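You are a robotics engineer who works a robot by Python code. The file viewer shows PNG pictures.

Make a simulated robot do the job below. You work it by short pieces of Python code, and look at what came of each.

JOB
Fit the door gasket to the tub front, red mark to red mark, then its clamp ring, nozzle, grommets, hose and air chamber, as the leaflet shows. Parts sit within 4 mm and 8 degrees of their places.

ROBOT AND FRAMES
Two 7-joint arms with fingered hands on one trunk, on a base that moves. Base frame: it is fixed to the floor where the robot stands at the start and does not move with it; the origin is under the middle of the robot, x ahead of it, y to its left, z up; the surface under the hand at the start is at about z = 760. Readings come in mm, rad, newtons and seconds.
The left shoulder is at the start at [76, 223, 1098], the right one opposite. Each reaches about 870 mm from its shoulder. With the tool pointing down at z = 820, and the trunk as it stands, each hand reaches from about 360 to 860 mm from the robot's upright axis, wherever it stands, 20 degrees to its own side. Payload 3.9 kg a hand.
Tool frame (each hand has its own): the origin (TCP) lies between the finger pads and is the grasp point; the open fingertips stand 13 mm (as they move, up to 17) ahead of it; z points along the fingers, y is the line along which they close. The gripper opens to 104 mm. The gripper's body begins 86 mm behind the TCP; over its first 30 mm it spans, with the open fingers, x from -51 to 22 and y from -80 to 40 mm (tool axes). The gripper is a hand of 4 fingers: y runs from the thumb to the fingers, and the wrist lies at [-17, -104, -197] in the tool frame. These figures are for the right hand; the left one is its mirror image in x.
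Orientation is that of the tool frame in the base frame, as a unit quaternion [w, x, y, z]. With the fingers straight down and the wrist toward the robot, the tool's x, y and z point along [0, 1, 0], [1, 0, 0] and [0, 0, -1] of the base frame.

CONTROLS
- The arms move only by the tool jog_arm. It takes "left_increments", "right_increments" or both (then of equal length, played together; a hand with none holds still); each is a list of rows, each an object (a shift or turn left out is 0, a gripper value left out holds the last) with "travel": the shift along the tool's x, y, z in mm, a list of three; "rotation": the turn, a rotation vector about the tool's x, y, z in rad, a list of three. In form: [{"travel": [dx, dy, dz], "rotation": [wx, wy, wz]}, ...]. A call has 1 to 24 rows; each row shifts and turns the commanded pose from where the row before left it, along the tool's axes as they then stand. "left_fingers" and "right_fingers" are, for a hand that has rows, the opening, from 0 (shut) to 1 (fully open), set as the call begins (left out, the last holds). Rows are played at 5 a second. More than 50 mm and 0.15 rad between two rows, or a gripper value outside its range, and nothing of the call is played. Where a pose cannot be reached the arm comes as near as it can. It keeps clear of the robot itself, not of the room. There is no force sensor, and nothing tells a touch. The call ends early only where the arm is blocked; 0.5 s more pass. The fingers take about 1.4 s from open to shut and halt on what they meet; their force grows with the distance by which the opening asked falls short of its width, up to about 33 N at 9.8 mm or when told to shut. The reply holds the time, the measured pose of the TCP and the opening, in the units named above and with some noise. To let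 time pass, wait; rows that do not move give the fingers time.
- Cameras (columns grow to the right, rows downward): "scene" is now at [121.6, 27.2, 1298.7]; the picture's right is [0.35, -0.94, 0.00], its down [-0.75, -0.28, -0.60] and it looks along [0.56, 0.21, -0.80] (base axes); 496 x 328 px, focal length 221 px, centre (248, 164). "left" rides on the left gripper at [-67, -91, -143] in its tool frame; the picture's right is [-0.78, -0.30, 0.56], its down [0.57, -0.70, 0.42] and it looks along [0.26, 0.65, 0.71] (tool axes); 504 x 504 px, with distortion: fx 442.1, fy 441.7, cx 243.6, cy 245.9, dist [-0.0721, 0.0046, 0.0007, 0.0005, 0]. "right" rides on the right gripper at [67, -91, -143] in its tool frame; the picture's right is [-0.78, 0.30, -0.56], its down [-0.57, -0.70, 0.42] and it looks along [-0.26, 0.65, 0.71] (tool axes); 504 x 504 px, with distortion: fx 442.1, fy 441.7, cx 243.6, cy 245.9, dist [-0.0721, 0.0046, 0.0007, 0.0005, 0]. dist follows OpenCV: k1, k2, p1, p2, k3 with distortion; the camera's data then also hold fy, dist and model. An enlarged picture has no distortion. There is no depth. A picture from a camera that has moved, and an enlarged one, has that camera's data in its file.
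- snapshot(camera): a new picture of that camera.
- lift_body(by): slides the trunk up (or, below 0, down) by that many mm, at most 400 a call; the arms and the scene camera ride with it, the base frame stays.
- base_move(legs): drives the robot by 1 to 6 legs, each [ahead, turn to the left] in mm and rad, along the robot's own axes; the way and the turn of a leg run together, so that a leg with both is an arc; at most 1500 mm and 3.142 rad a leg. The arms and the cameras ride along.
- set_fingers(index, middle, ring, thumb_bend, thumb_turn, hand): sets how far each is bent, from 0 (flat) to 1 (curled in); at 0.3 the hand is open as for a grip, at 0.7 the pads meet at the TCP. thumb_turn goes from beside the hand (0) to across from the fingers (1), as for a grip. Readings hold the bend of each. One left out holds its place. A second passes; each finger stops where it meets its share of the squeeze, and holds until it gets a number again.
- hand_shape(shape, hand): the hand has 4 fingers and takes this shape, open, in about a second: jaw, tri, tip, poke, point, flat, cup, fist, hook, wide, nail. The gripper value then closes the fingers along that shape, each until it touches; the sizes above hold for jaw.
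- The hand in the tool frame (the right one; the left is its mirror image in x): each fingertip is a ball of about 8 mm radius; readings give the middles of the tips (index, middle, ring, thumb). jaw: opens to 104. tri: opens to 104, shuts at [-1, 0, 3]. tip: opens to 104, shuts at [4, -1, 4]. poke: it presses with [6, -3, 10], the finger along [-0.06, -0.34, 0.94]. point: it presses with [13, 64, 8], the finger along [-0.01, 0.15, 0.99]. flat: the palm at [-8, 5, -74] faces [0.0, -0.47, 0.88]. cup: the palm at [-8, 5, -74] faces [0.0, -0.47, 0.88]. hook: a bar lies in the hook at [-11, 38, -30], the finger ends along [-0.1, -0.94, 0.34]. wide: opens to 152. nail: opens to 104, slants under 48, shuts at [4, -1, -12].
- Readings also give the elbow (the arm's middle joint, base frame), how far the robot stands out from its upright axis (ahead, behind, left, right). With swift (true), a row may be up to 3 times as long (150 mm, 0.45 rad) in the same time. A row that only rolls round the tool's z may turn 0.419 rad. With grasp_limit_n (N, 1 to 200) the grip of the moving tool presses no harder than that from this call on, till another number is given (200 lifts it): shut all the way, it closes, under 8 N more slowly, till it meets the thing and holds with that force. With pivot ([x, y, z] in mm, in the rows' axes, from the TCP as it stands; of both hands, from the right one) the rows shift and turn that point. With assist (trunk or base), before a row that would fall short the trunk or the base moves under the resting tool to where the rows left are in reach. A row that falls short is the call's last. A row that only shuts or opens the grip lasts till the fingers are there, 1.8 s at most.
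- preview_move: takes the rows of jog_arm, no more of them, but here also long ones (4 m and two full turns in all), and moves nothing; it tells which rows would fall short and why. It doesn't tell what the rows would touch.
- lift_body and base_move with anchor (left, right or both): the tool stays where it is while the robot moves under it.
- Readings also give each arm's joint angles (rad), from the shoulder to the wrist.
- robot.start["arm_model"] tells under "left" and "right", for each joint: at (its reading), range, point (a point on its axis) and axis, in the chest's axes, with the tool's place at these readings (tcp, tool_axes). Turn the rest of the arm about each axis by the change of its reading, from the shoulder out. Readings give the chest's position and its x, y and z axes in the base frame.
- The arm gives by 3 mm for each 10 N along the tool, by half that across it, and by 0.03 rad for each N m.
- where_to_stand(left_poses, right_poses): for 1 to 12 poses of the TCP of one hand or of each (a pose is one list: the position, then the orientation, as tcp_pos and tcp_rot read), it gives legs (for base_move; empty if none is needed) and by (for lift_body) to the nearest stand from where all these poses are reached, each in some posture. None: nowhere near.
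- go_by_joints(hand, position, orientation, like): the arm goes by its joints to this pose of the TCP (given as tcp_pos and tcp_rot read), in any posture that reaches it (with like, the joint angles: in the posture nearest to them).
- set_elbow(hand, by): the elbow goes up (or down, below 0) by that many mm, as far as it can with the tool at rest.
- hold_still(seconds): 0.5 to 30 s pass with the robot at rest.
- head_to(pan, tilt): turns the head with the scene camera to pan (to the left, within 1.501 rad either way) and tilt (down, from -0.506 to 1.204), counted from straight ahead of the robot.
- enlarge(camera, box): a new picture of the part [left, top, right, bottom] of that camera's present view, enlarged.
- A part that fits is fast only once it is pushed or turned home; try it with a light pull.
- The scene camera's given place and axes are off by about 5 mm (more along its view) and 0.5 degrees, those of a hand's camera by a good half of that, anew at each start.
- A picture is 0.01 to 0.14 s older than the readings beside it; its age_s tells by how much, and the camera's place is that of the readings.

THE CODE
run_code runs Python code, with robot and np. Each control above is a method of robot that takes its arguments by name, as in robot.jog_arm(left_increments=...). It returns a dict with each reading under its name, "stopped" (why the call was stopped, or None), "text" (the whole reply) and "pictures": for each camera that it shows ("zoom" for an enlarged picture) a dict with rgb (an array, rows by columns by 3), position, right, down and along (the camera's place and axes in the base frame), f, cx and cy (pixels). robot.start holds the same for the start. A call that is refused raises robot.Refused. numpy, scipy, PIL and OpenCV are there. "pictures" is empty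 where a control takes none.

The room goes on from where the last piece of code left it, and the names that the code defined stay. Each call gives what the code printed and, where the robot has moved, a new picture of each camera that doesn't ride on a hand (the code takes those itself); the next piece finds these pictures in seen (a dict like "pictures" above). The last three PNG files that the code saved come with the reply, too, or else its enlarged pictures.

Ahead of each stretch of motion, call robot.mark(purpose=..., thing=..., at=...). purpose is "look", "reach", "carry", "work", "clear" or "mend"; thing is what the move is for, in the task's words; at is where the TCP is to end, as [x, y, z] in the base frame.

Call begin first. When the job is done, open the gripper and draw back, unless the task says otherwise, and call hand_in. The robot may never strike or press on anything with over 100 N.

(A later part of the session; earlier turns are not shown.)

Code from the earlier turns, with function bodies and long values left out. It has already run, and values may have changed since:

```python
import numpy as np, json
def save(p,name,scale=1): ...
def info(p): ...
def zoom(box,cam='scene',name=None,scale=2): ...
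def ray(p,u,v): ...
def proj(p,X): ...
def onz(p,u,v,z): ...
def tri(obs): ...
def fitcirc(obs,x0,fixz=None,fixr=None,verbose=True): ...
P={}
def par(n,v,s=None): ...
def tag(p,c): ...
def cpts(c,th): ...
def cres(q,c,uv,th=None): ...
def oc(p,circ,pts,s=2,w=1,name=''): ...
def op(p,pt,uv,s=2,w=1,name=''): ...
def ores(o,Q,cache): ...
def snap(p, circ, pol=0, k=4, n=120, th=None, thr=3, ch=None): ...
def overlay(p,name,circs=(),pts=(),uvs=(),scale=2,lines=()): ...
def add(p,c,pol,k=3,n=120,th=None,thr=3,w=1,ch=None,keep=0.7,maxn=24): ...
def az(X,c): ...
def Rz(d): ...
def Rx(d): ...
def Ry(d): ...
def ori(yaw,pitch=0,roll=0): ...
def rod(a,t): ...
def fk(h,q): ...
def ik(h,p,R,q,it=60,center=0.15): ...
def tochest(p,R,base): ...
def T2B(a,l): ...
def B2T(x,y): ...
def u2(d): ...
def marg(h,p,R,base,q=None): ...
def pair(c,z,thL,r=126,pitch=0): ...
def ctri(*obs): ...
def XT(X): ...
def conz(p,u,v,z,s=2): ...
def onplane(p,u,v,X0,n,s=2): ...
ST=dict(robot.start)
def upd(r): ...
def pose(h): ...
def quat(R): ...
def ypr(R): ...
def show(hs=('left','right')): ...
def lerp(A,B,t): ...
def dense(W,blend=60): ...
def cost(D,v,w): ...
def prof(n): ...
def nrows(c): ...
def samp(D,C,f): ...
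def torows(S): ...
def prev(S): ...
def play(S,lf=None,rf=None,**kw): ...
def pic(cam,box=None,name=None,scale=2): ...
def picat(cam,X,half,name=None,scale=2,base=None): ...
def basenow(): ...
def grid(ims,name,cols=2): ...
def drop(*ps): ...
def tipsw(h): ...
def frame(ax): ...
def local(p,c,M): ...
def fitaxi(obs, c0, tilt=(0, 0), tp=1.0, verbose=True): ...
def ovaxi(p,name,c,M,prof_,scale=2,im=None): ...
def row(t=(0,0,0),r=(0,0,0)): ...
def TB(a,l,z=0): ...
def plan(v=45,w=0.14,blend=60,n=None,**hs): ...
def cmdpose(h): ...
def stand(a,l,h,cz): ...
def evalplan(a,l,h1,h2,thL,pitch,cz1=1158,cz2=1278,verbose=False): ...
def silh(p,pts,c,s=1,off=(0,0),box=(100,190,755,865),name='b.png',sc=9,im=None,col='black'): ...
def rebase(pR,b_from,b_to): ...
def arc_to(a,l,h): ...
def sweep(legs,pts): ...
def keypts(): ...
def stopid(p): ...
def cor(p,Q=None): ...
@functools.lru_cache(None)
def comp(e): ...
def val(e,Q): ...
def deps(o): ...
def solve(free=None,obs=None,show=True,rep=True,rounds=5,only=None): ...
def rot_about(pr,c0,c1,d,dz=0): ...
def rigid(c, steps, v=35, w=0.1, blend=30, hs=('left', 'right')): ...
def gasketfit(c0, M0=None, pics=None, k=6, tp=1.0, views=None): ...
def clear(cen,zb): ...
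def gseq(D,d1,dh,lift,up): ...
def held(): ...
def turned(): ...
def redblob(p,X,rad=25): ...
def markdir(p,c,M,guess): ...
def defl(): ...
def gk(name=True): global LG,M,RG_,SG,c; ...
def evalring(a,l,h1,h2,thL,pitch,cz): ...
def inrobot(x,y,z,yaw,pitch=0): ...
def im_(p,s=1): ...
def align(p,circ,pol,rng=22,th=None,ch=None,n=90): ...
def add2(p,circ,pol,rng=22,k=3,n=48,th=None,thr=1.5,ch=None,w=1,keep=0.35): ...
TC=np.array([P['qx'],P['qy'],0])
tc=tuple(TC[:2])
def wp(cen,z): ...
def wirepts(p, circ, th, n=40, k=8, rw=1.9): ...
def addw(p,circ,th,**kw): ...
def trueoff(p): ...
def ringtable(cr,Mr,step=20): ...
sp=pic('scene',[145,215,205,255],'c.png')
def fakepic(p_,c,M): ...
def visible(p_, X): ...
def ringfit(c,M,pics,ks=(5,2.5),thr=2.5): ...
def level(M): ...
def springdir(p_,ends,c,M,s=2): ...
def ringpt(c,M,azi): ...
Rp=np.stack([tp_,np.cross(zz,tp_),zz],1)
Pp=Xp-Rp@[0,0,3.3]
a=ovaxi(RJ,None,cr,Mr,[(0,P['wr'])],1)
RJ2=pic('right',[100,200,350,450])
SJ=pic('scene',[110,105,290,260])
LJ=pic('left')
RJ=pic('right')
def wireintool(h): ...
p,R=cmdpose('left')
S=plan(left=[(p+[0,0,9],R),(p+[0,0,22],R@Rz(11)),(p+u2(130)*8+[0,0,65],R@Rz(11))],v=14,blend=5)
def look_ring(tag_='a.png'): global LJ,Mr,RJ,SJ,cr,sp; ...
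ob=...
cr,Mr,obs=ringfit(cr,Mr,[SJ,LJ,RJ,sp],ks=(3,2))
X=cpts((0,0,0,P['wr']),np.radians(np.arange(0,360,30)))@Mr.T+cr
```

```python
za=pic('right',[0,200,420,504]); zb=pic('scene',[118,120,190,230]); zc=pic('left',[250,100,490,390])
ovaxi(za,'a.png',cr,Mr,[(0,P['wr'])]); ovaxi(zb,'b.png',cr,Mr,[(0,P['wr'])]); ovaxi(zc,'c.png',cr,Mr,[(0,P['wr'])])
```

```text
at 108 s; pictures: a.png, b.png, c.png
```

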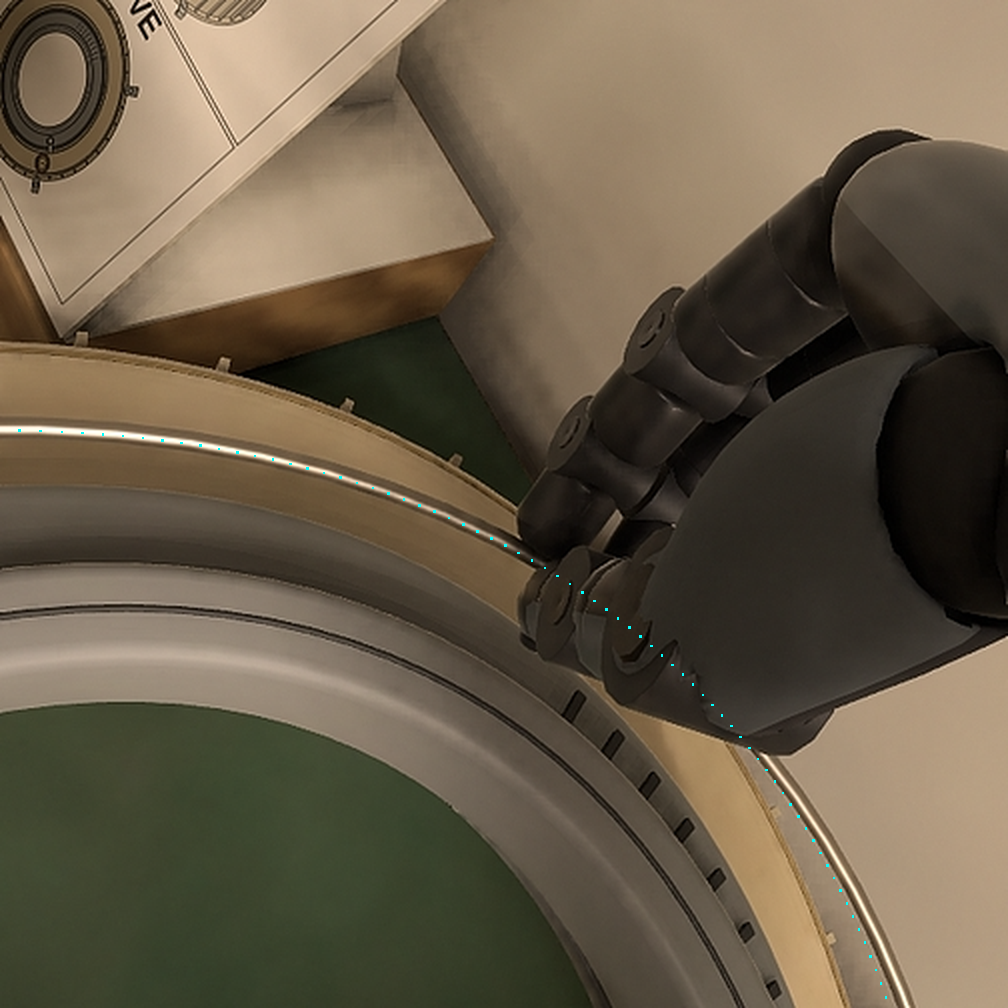

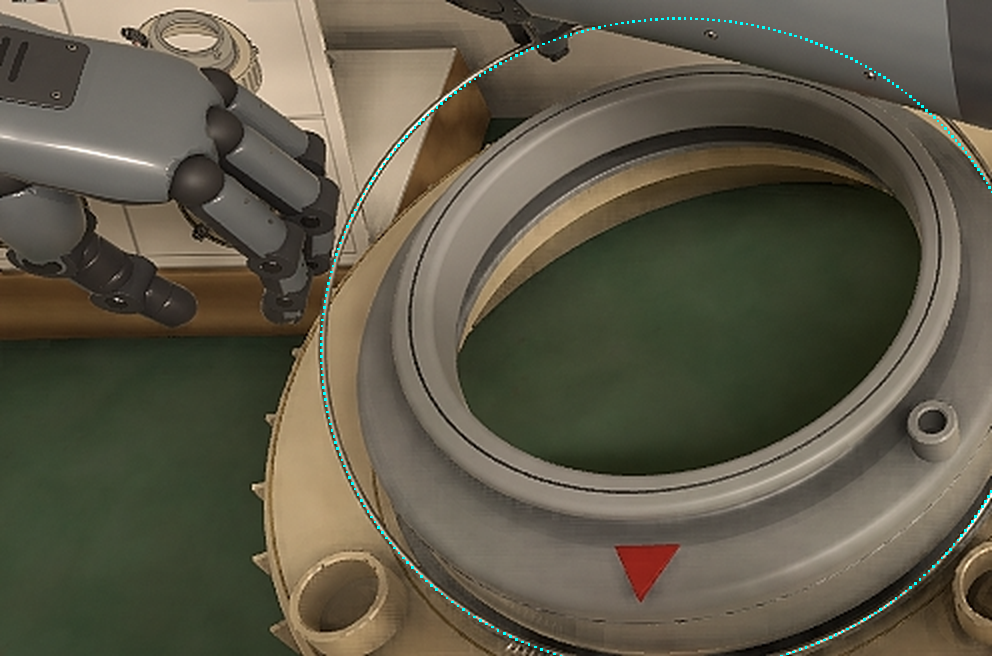

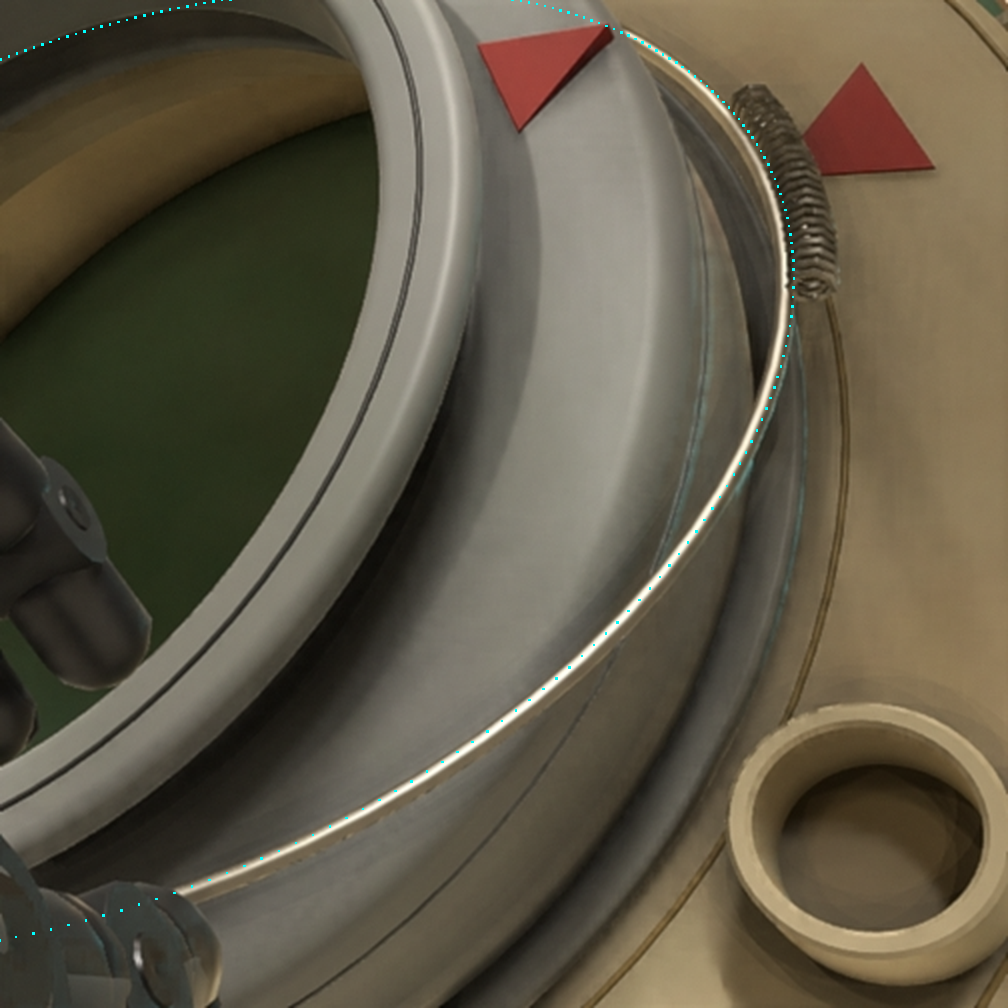

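```python
def pinchpose(azi,r_,z,pitch):
    R_=ori(azi,pitch); return TC+r_*u2(azi)+[0,0,z]-R_@[0,0,3.3],R_
print(ori(60,10)@[0,-104,-197]@u2(60))
robot.mark(purpose='mend',thing='clamp ring, turned back to the marks and lowered round the gasket',at=[float(x) for x in pinchpose(60,161.5,958,10)[0]])
S=plan(right=[pinchpose(55.2,141.5,1016.5,0),pinchpose(60.5,144,1013,1),pinchpose(60.5,152.5,990,5)],v=8,w=0.04,blend=8)
r=prev(S)
if 'fall short' not in r['text']:
    play(S); print(ST['right_fingertips'])
    Xh=pose('right')[0]+pose('right')[1]@[0,0,3.3]; Xl=TC-169*u2(60)+[0,0,889]; cr=(Xh+Xl)/2; dd=(Xh-Xl)/np.linalg.norm(Xh-Xl); Mr=frame(np.cross(dd,u2(150))); SPR=-164
    look_ring(); wireintool('right')
```

```text
-68.21131531288438
10 rows: every row is in reach
right fingertips at the last pose, as now bent (base frame): [[603.0, 466.0, 990.0], [618.0, 456.0, 989.0], [633.0, 443.0, 994.0], [602.0, 449.0, 992.0]]
right at [604.2 455.6 992.6] miss [-1.13 -0.33 -0.69] rot miss deg [ 0.24 -0.08 -0.08] w 0.1 q [1.265, 0.005, -1.059, 0.848, 0.84, -1.031, 0.508]
[[7.2, 6.4, 2.7], [-11.2, 4.9, 3.5], [-29.8, 2.8, -1.0], [-0.3, -3.4, 1.5]]
ring centre-TC [-15.73 -10.52 943.64] tilt 17.9 low side -143 n [99, 17, 6] median res [0.98, 0.7, 0.38]
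[(-4, 147.8, 985.8), (31, 141.5, 995.3), (66, 145.4, 990.9), (99, 156.9, 973.9), (128, 168.8, 948.7), (156, 176.4, 922.2), (-177, 179.2, 901.4), (-149, 179.3, 892.0), (-120, 178.6, 896.4), (-93, 176.3, 913.4), (-65, 170.2, 938.6), (-36, 159.6, 965.1)]
right wire in tool [[-30.3, -12.9, -1.2], [-0.2, -7.7, 0.8], [30.1, -7.6, 4.8]]
at 111 s; pictures: scene, a.png, b.png, c.png
```

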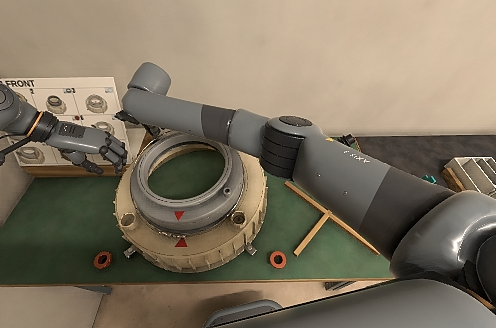

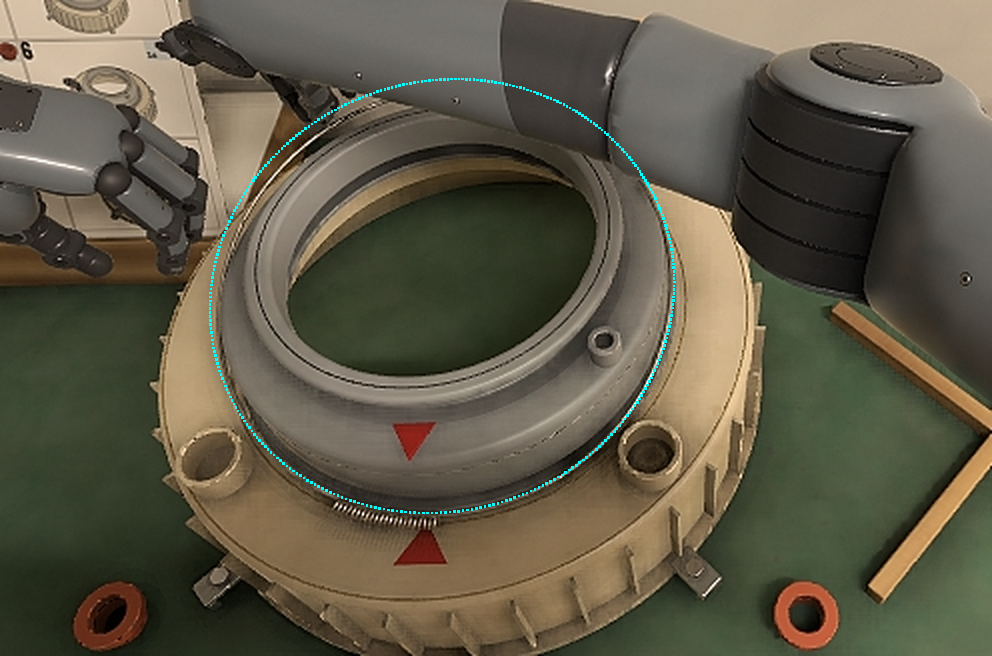

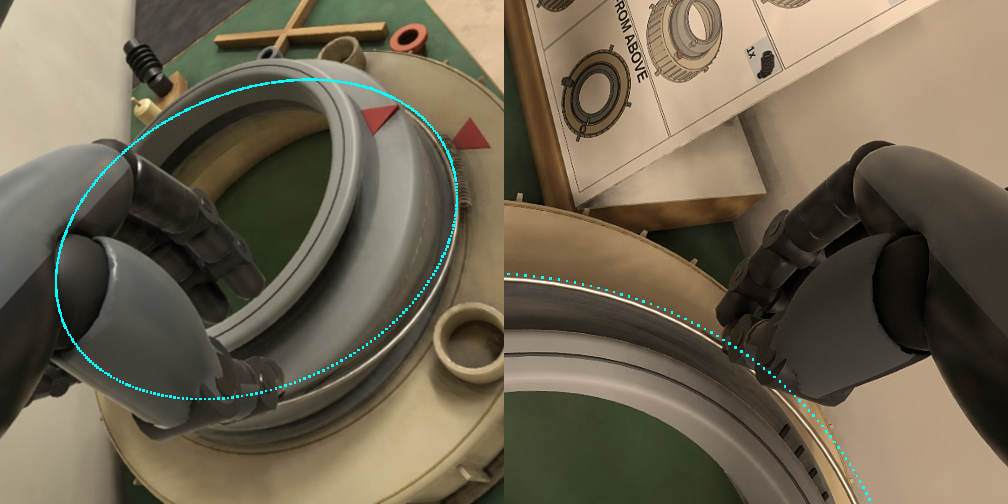

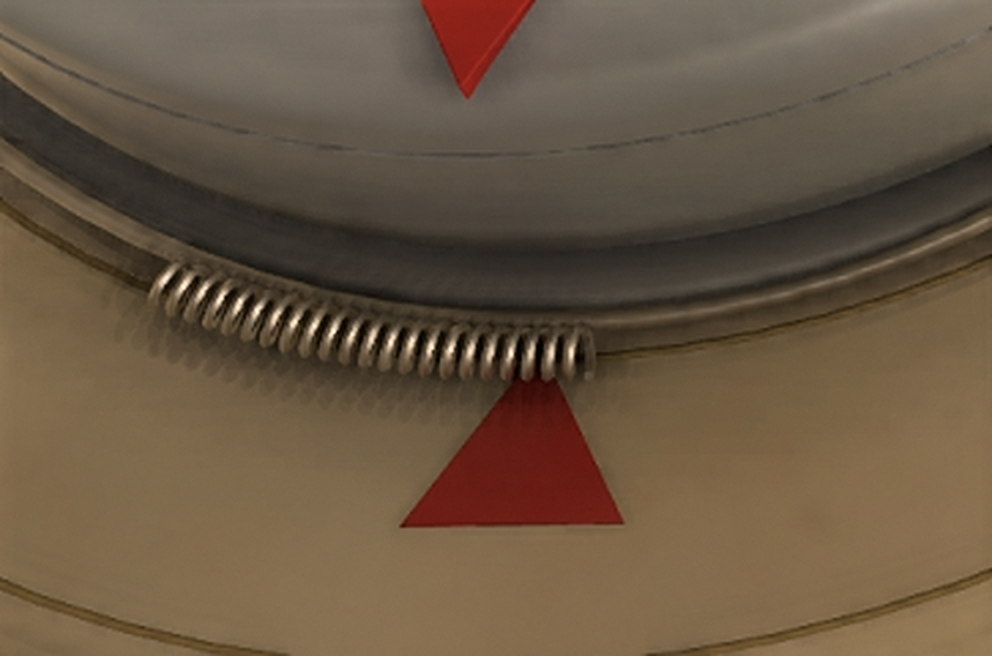

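```python
za=pic('right',[0,200,420,504],'a.png'); zb=pic('scene',[118,115,270,255],'b.png'); zc=pic('left',[200,100,500,450],'c.png')
```

```text
at 111 s; pictures: a.png, b.png, c.png
```

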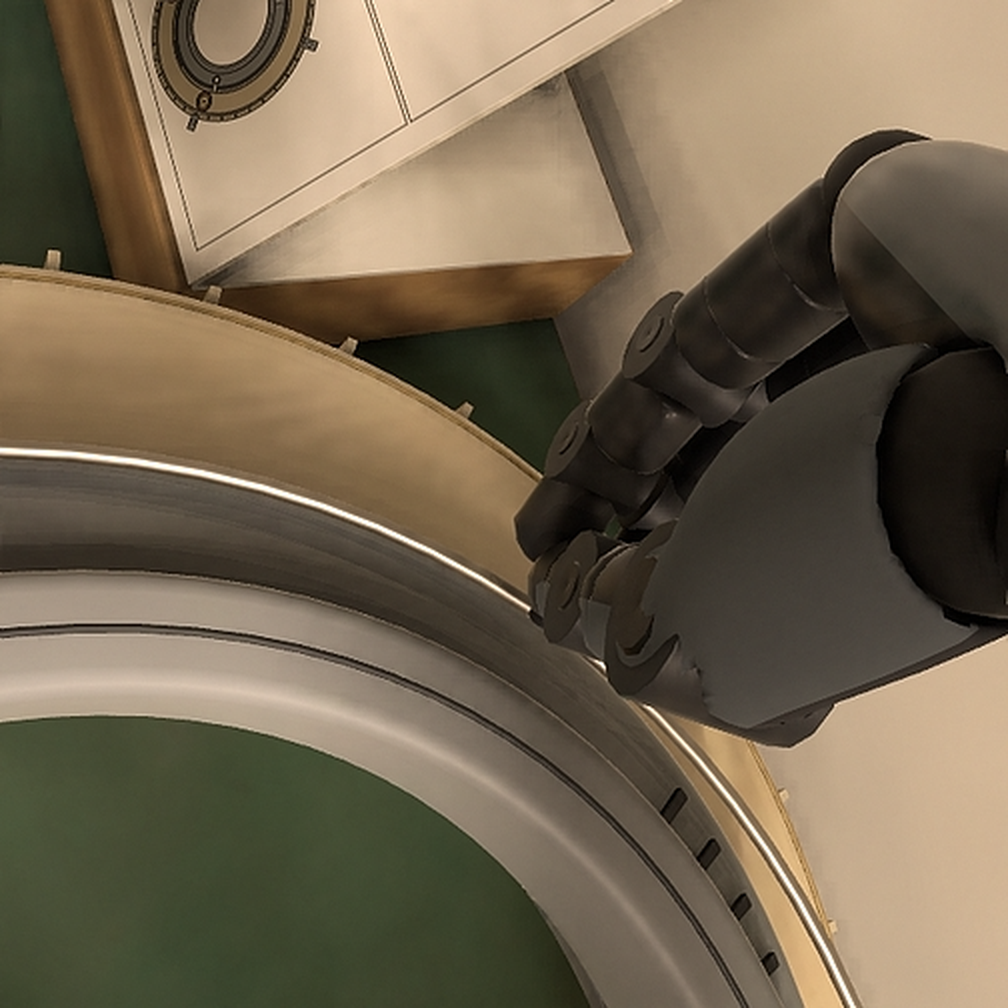

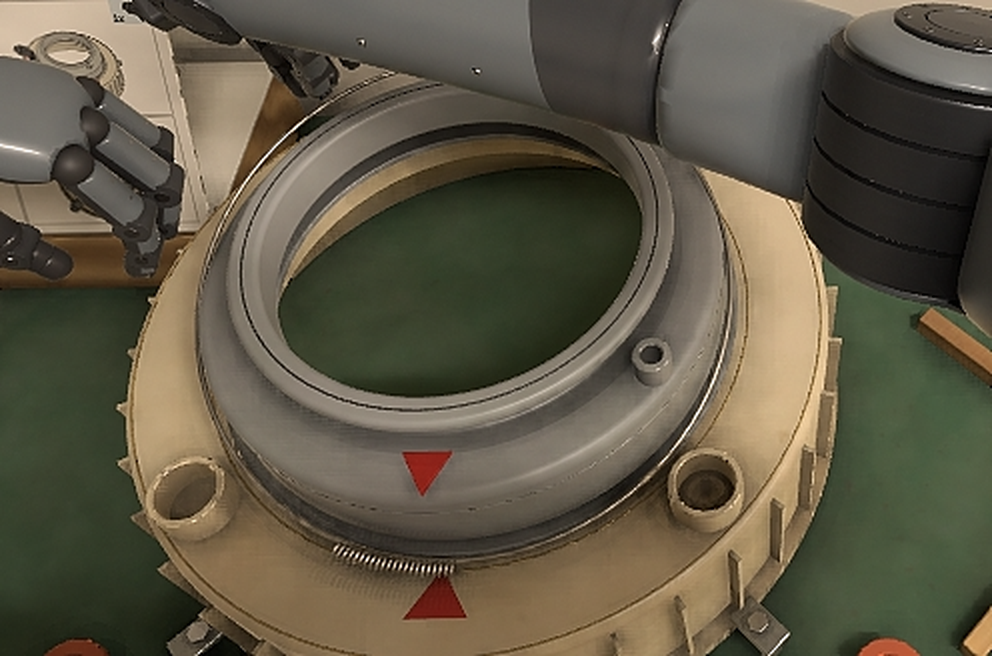

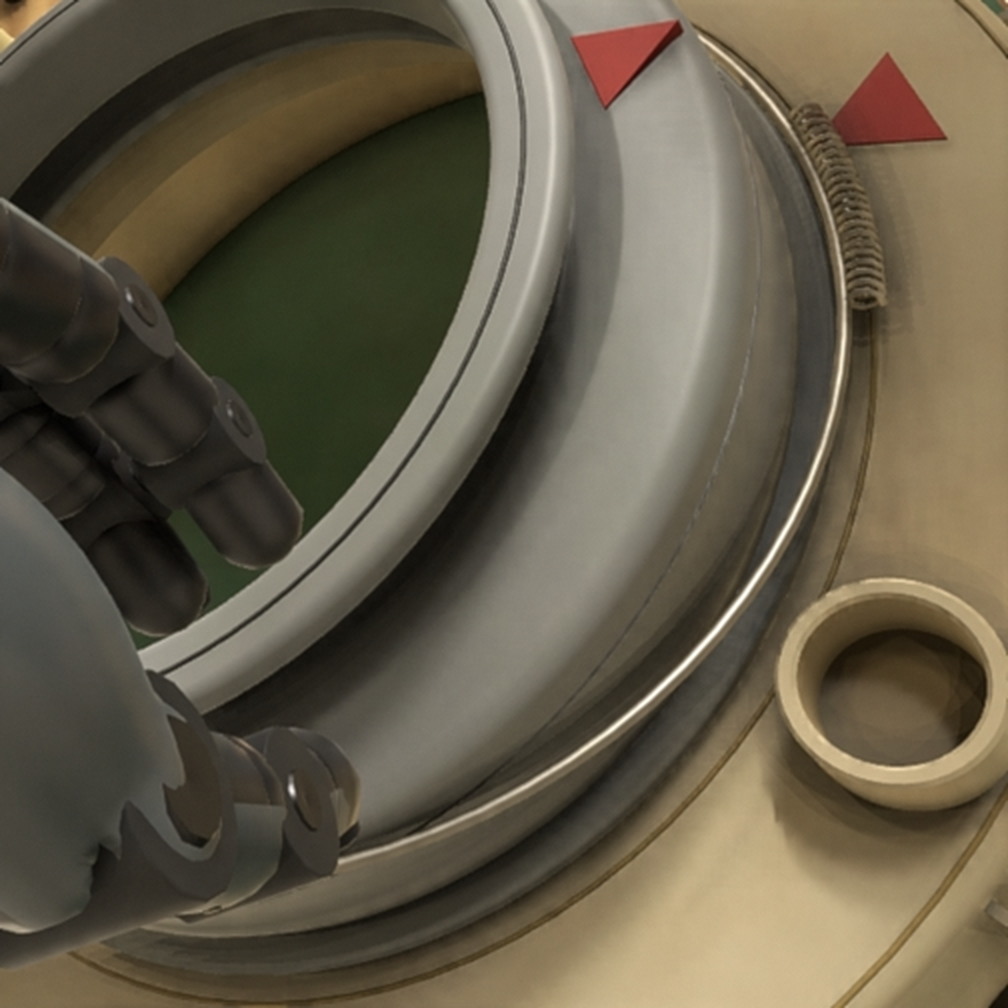

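```python
ob=[(za,0,P['wr'],[(10,453),(150,465),(300,499),(420,549),(520,605),(655,712),(740,812),(810,922),(848,998)],2),
(zb,0,P['wr'],[(380,76),(320,107),(255,169),(215,235),(199,330),(215,410),(255,480),(320,535),(480,555),(570,530),(650,480),(700,410),(730,320)],2),
(zc,0,P['wr'],[(345,861),(480,810),(600,742),(700,653),(780,545),(830,420),(843,320),(825,205),(770,100),(705,37)],2)]
cr,Mr=fitaxi(ob,cr,tilt=Mr[:2,2]/Mr[2,2],tp=5)
print([cres(local(o[0],cr,Mr),(0,0,0,P['wr']),np.array(o[3])/o[4])[0].round(1) for o in ob])
def rt(step=20):
    X=cpts((0,0,0,P['wr']),np.radians(np.arange(0,360,step)))@Mr.T+cr; print([(round(az(x,tc)[0]),round(az(x,tc)[1],1),round(x[2],1)) for x in X])
print(cr-TC); rt(); print(springdir(sp,[(162,282),(590,350)],cr,Mr),springdir(zc,[(868,298),(805,115)],cr,Mr))
for a_,b_ in [((162,282),(868,298)),((590,350),(805,115))]:
    X,e=ctri((sp,*a_),(zc,*b_)); print('spring end',az(X,tc),X[2],e)
grid([ovaxi(o[0],None,cr,Mr,[(0,P['wr'])],1) for o in ob],'a.png')
```

```text
centre [515.63 315.21 933.13] tilt deg x,y [-15.12  -7.56] rms 0.89
[array([-0.1, -0.1, -0.1,  0.5,  0.6,  0.4,  0.7,  0.9,  1. ]), array([-0.6, -1.1, -0.4, -1.3,  0.3,  1. , -0.3, -2.4,  2. ,  0.9, -1.9, -0. , -0.2]), array([-0.3,  0. , -0.6, -0.3,  0. ,  0.9,  1.3,  1.3,  0.2, -0.7])]
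[-14.46  -7.73 933.13]
[(-3, 148.4, 977.1), (20, 145.2, 981.5), (43, 145.9, 980.1), (66, 150.4, 973.0), (87, 157.1, 961.1), (107, 164.1, 945.9), (126, 170.0, 929.1), (145, 174.1, 912.7), (164, 176.3, 898.9), (-178, 177.3, 889.2), (-159, 177.7, 884.7), (-140, 177.8, 886.2), (-121, 177.6, 893.2), (-102, 176.3, 905.1), (-84, 173.4, 920.4), (-65, 168.5, 937.2), (-45, 161.9, 953.5), (-25, 154.6, 967.4)]
(array([174.8, 199. ]), -173.06417435642538) (array([176.5, 199.5]), -171.99219733553065)
spring end (177.29367054244548, 182.79468874762247) 894.4021538982624 [0.57, 0.57]
spring end (-160.3328032414914, 182.40344773804995) 884.7426495191069 [0.07, 0.07]
at 111 s; pictures: a.png
```

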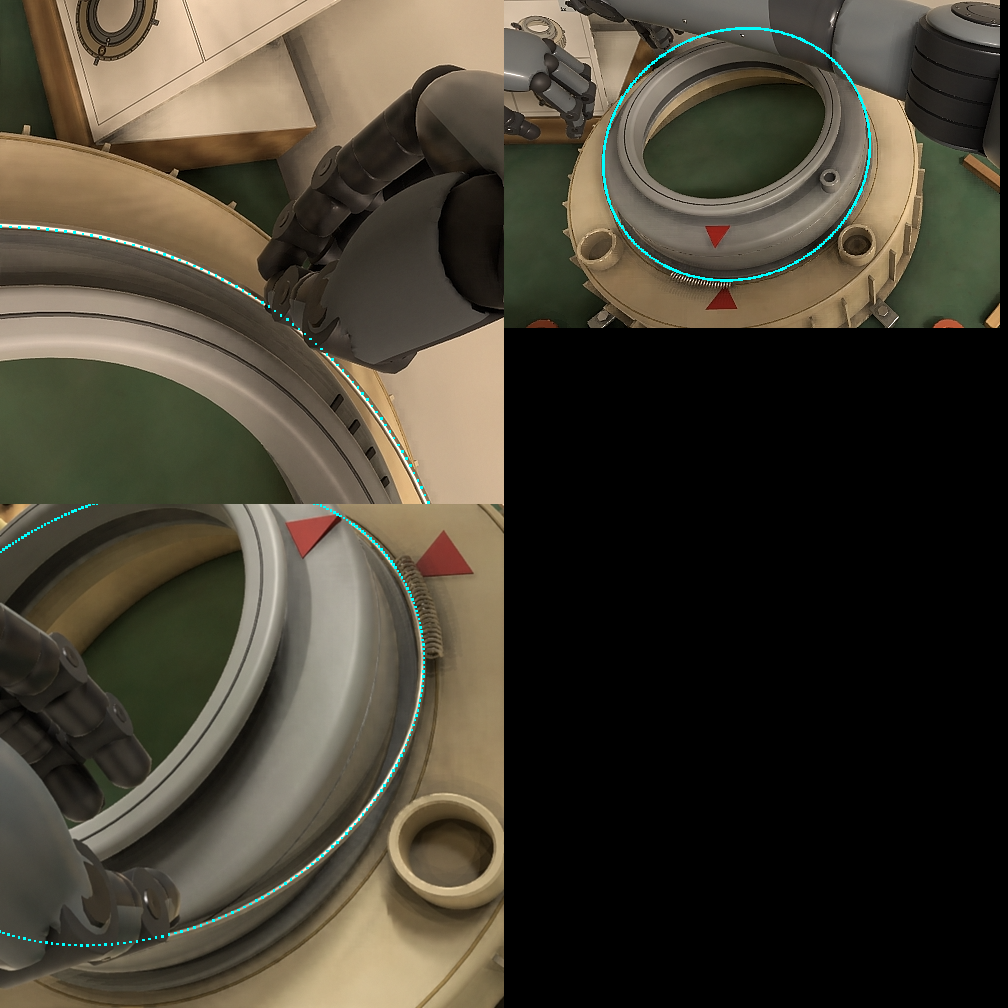

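```python
robot.mark(purpose='mend',thing='clamp ring: push its spring round to the red marks',at=[float(x) for x in TC+252*u2(175)+[0,0,895]])
upd(robot.hand_shape(shape='point',hand='left')); print(ST['left_fingertips'],ST['left_bend'])
q=pic('scene',[40,100,180,200]); overlay(q,'a.png',pts=[tuple(t) for t in tipsw('left')])
q=pic('left'); overlay(q,'b.png',pts=[tuple(t) for t in tipsw('left')],scale=1.5)
```

```text
[[-13.0, 67.3, -2.3], [11.7, -7.5, -53.1], [29.4, -10.1, -58.7], [-19.6, 32.2, -26.4]] [0.26, 0.98, 0.98, 0.94, 0.84]
at 112 s; pictures: scene, a.png, b.png
```

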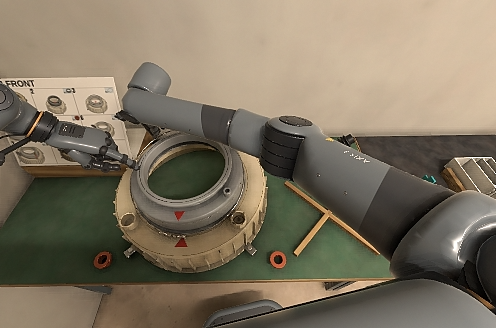

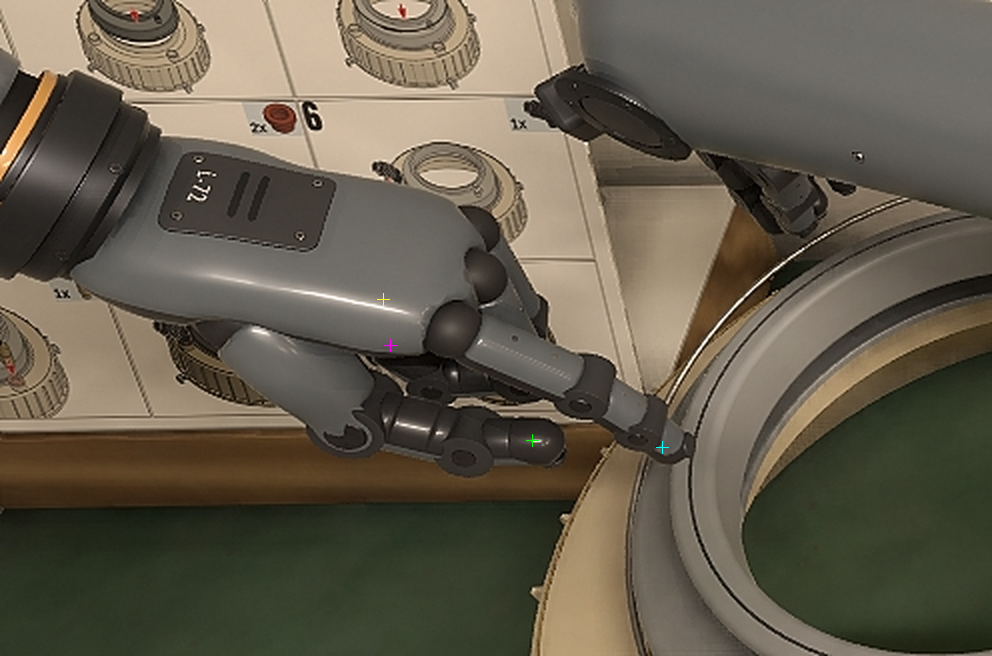

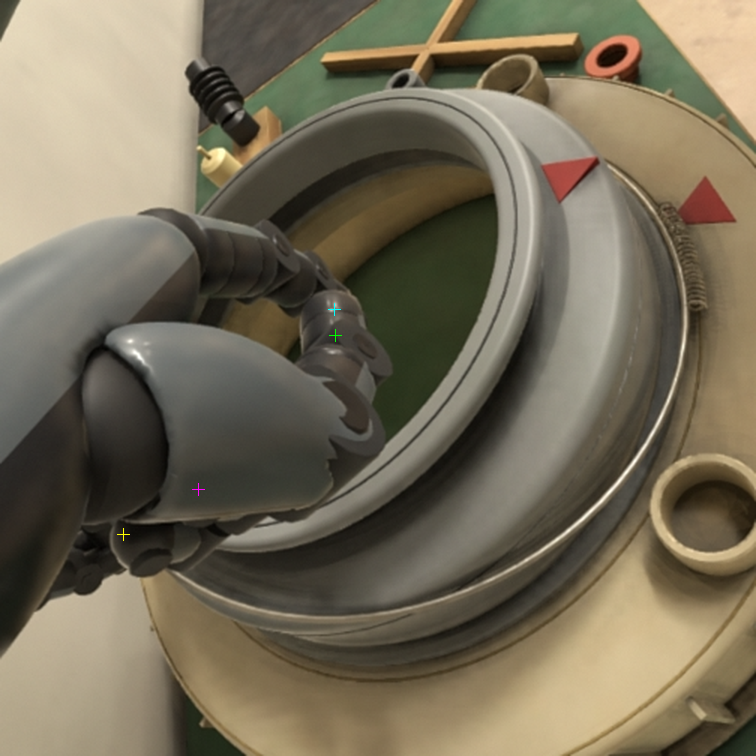

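```python
TIP={'left':np.array([-13,66.5,-1.8])}
def tippose(h,azi,r_,z,pitch=8,dyaw=0):
    R_=ori(azi-180+dyaw,pitch); return TC+r_*u2(azi)+[0,0,z]-R_@TIP[h],R_
S=plan(left=[tippose('left',165,185,1015),tippose('left',170.5,190,935),tippose('left',170.5,189.5,895)],v=28,blend=25)
r=prev(S)
if 'fall short' not in r['text']:
    play(S); print([np.round([*az(t,tc),t[2]],1).tolist() for t in tipsw('left')],[XT(p_).round() for p_ in keypts()])
    sp=pic('scene',[130,205,205,255]); overlay(sp,'a.png',pts=[tuple(tipsw('left')[0])])
```

```text
13 rows: left hand would fall short: row 8, 9, 10 (row 8: joint 2, 4 at its end (1 is at the shoulder); short by 18.0 mm and 0.07 rad; another posture of the arm reaches the last pose; with assist the robot looks for a place from which the rows are in reach)
left fingertips at the last pose, as now bent (base frame): [[344.0, 354.0, 895.0], [282.0, 389.0, 957.0], [284.0, 408.0, 961.0], [312.0, 352.0, 925.0]]
at 112 s; pictures: scene
```

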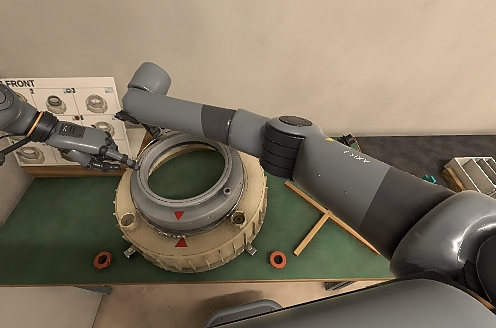

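```python
for dy,pt in [(-25,12),(-35,14)]:
    S=plan(left=[tippose('left',152,192,1010,6,-15),tippose('left',170.5,190,935,pt,dy),tippose('left',170.5,189.5,895,pt,dy)],v=28,blend=25)
    r=prev(S); ang=(pt,dy)
    e=robot.preview_move(left_increments=torows(S['left']+[tippose('left',184,188,891,pt,dy-8)]))['text']
    if 'fall short' not in r['text'] and 'fall short' not in e: break
print(ang,[np.round([*az(s[0]+s[1]@TIP['left'],tc),(s[0]+s[1]@TIP['left'])[2]]).tolist() for s in S['left']])
if 'fall short' not in r['text'] and 'fall short' not in e:
    play(S); print([np.round([*az(t,tc),t[2]],1).tolist() for t in tipsw('left')],[XT(p_).round() for p_ in keypts()])
    sp=pic('scene',[130,205,205,255]); overlay(sp,'a.png',pts=[tuple(tipsw('left')[0])])
```

```text
11 rows: every row is in reach
left fingertips at the last pose, as now bent (base frame): [[344.0, 354.0, 895.0], [306.0, 409.0, 961.0], [316.0, 425.0, 966.0], [316.0, 365.0, 927.0]]
(12, -25) [[141.0, 117.0, 1043.0], [142.0, 120.0, 1041.0], [145.0, 132.0, 1036.0], [148.0, 151.0, 1027.0], [150.0, 171.0, 1019.0], [153.0, 187.0, 1005.0], [158.0, 189.0, 985.0], [163.0, 188.0, 964.0], [168.0, 189.0, 943.0], [170.0, 190.0, 917.0], [170.0, 190.0, 900.0], [170.0, 190.0, 895.0]]
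left at [297.  401.8 908.6] miss [ 0.36 -0.19  1.53] rot miss deg [-0.17  0.21  0.03] w 96.1 q [-0.017, 1.52, -0.555, 2.363, 1.229, -0.796, -0.26]
[[170.0, 192.6, 896.0], [159.1, 238.2, 964.8], [154.5, 236.9, 970.0], [168.3, 219.2, 928.9]] [array([400., 300., 909.]), array([ 376.,  358., 1123.]), array([  78.,  495., 1258.]), array([710., 263., 995.]), array([ 659.,  190., 1200.]), array([ 456.,  -94., 1206.])]
at 115 s; pictures: scene, a.png
```

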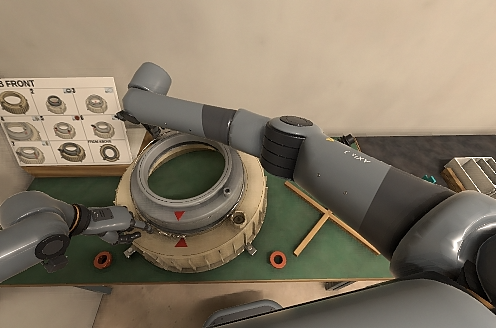

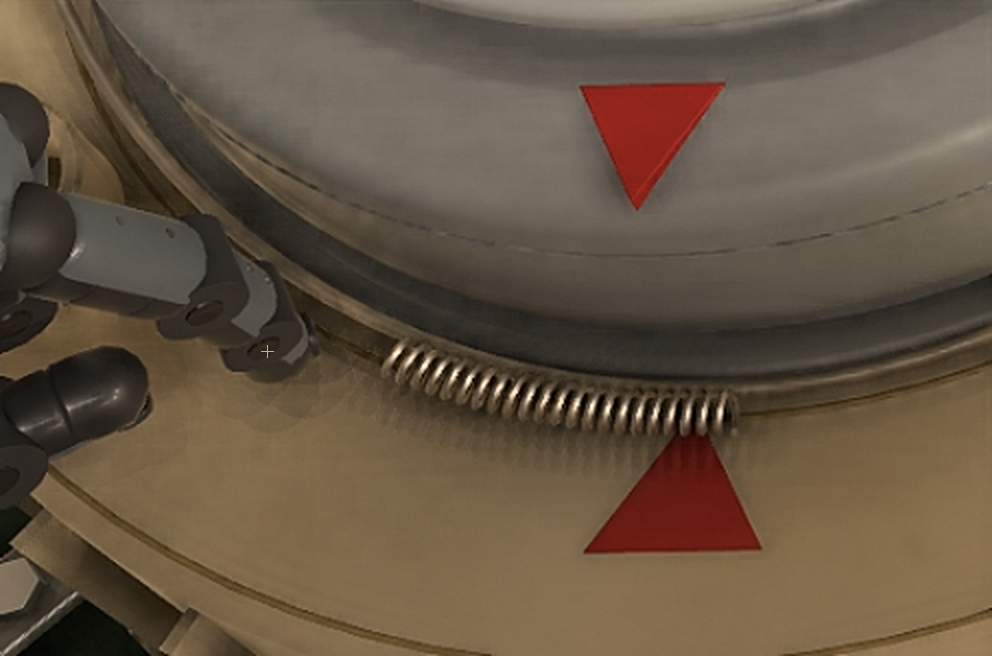

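```python
pt,dy=ang
S=plan(left=[tippose('left',173.5,187,893,pt,dy-2),tippose('left',178,186.5,891.5,pt,dy-5),tippose('left',182.5,186,890.5,pt,dy-8)],v=5,blend=6)
play(S); print([np.round([*az(t,tc),t[2]],1).tolist() for t in tipsw('left')])
sp=pic('scene',[130,205,205,255]); overlay(sp,'a.png',pts=[tuple(tipsw('left')[0])])
za=pic('right',[0,200,420,504]); ovaxi(za,'b.png',cr,Mr,[(0,P['wr'])],1.5); zb=pic('scene',[118,115,270,255]); ovaxi(zb,'c.png',cr,Mr,[(0,P['wr'])])
```

```text
left at [294.8 359.3 903.6] miss [0.3  0.06 1.03] rot miss deg [ 0.17 -0.01 -0.04] w 96.1 q [-0.068, 1.443, -0.6, 2.45, 0.96, -0.836, -0.024]
[[-178.3, 191.2, 890.4], [169.3, 229.4, 959.9], [164.5, 226.1, 965.2], [179.2, 214.6, 923.7]]
at 117 s; pictures: scene, a.png, b.png, c.png
```

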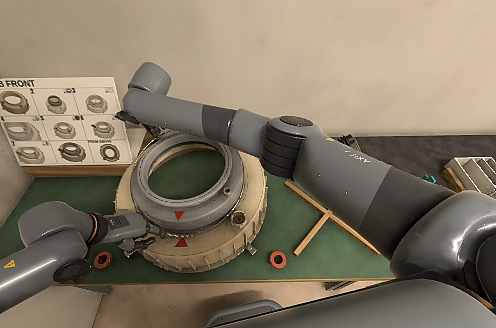

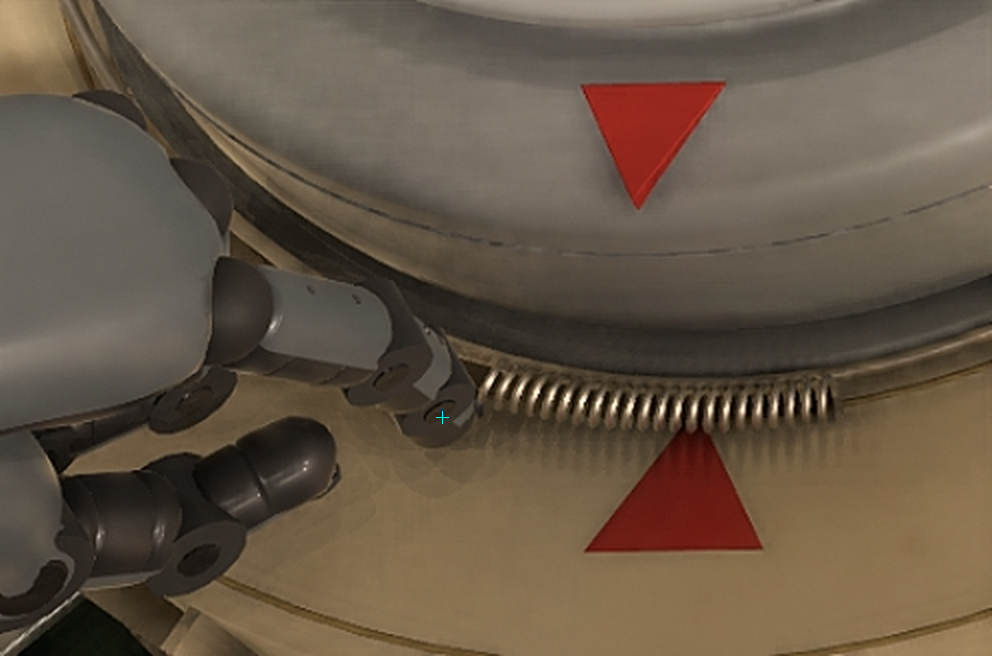

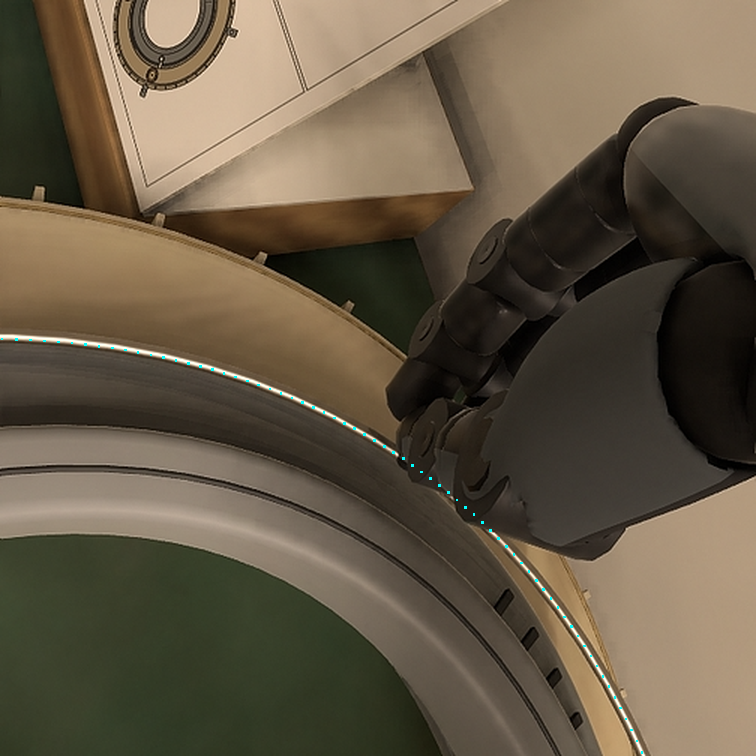

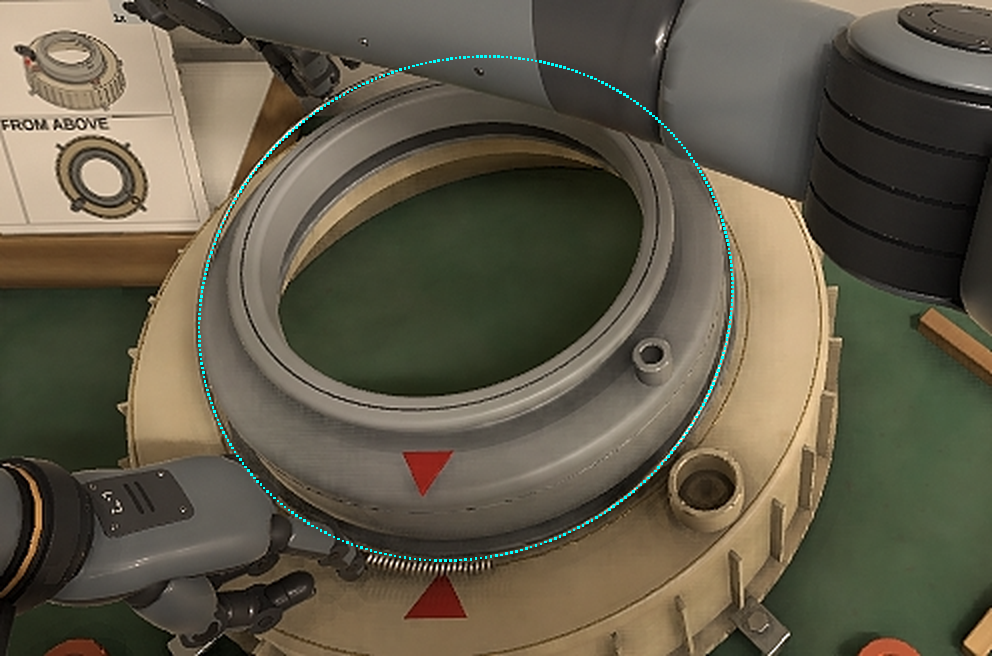

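```python
import inspect
show()
print(cr, Mr)
```

```text
left [294.8 359.3 903.6] ypr [-30.51  12.08   0.16] w 96.1 q [-0.068, 1.443, -0.6, 2.45, 0.96, -0.836, -0.024] elbow [-72.2, 488.5, 1236.3]
right [604.  456.2 994.7] ypr [60.42  4.73 -0.06] w 0.1 q [1.264, 0.009, -1.058, 0.855, 0.838, -1.033, 0.51] elbow [463.5, 40.6, 1205.6]
base [86.8, -3.4, 0.477] chest [87.6, -1.3, 1289.4] t 117.1
[515.63 315.21 933.13] [[ 0.97 -0.03 -0.26]
 [-0.    0.99 -0.13]
 [ 0.26  0.12  0.96]]
at 117 s; pictures: none, as the robot has not moved
```

```python
s0=pic('scene',name='s0.png')
Xs,_=ringpt(cr,Mr,-165)
sp=picat('scene',Xs,35,'sp.png',base=s0)
l0=pic('left',name='l0.png'); r0=pic('right',name='r0.png')
print(Xs)
```

```text
[358.52 277.04 885.61]
at 117 s; pictures: sp.png, l0.png, r0.png
```

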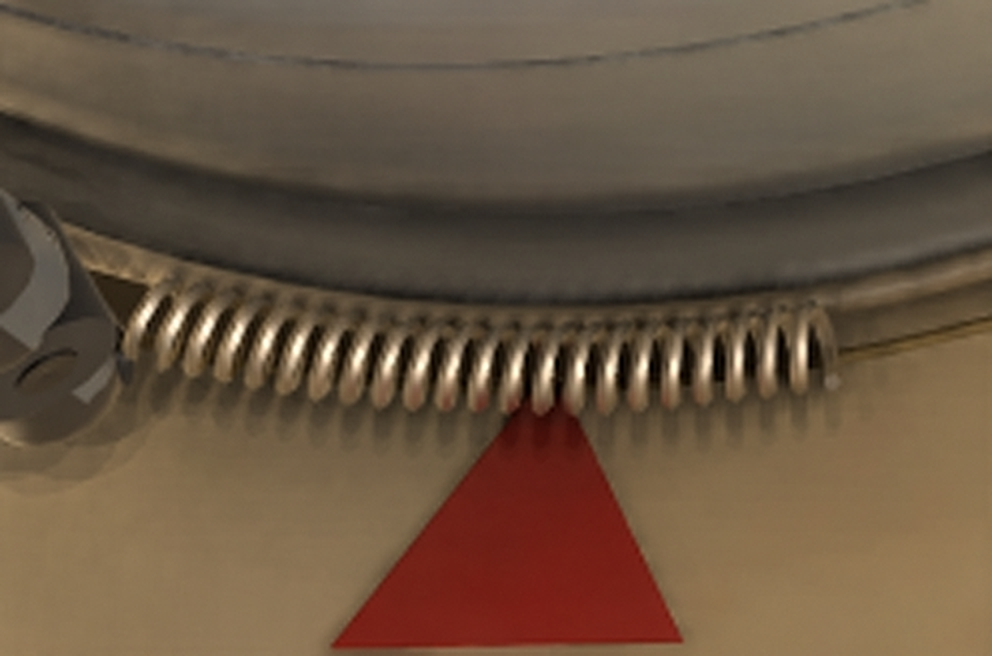

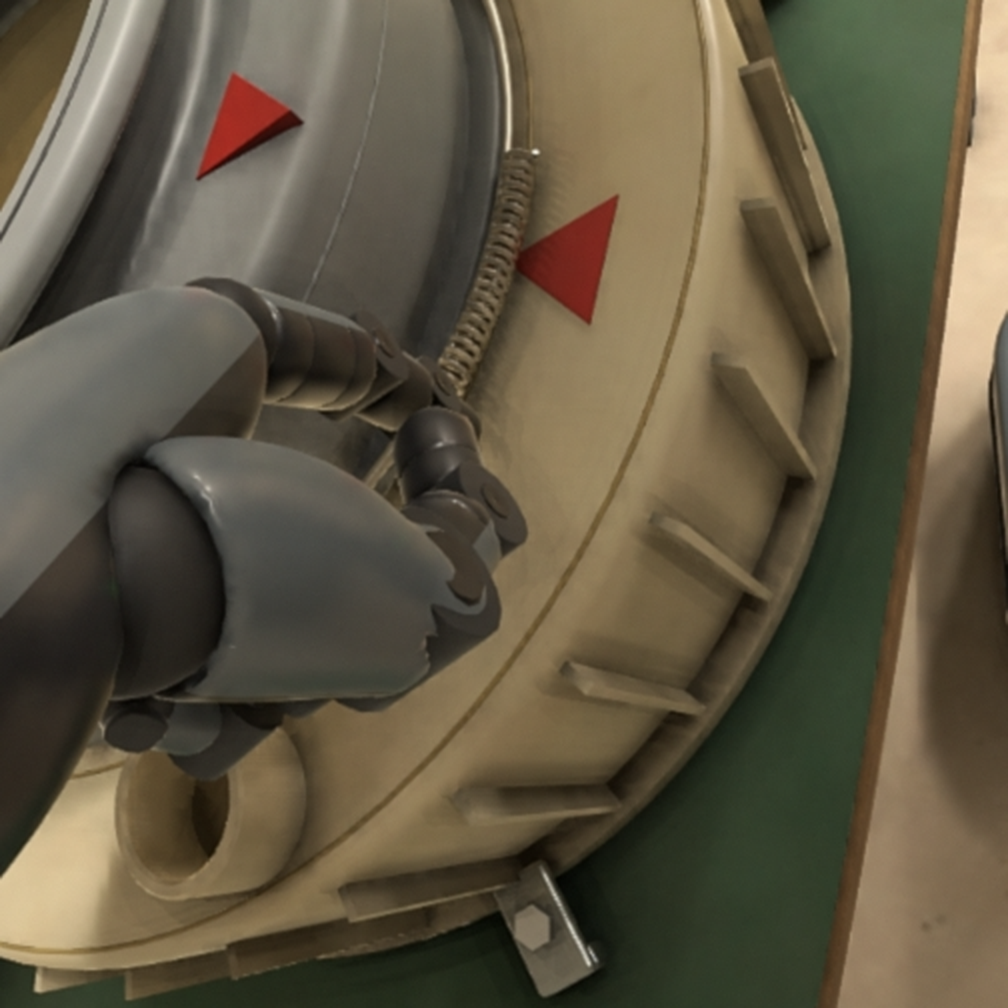

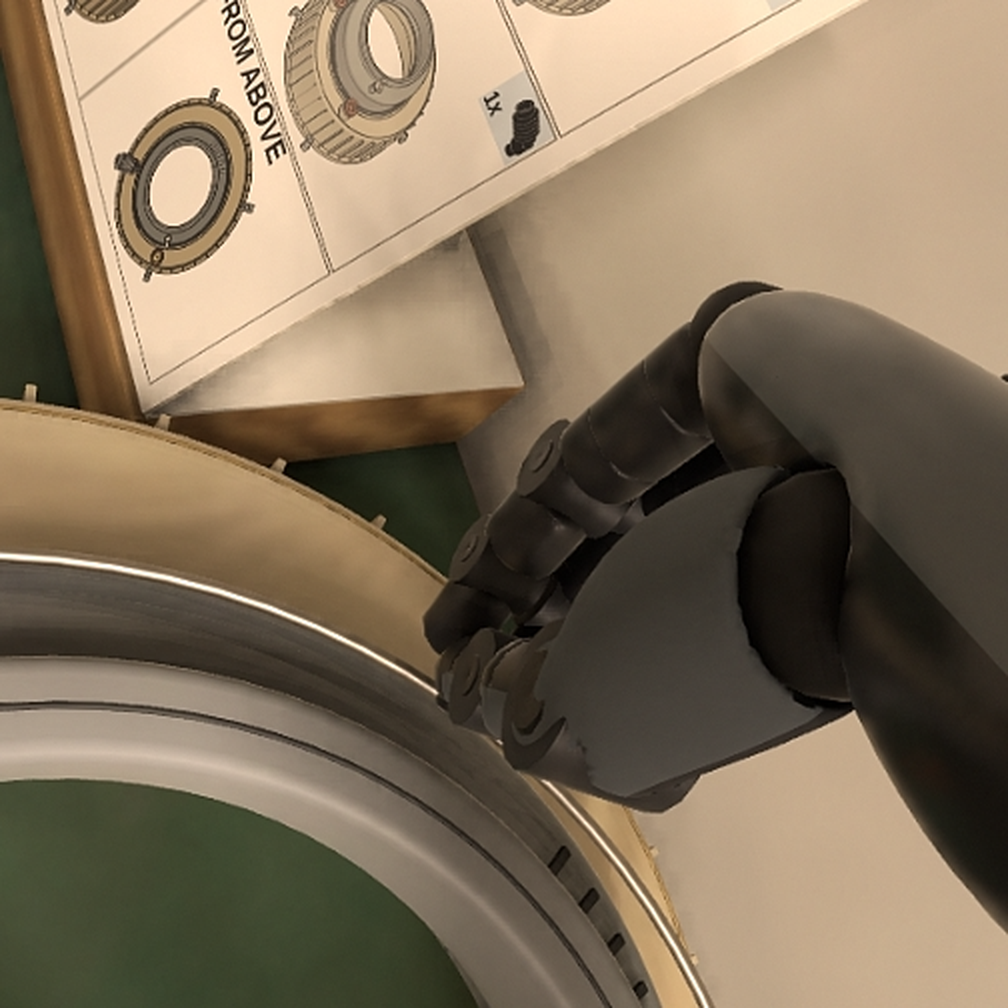

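View s0.png

```text
The path s0.png is not an absolute path, it should start with `/`. Maybe you meant /s0.png?
```

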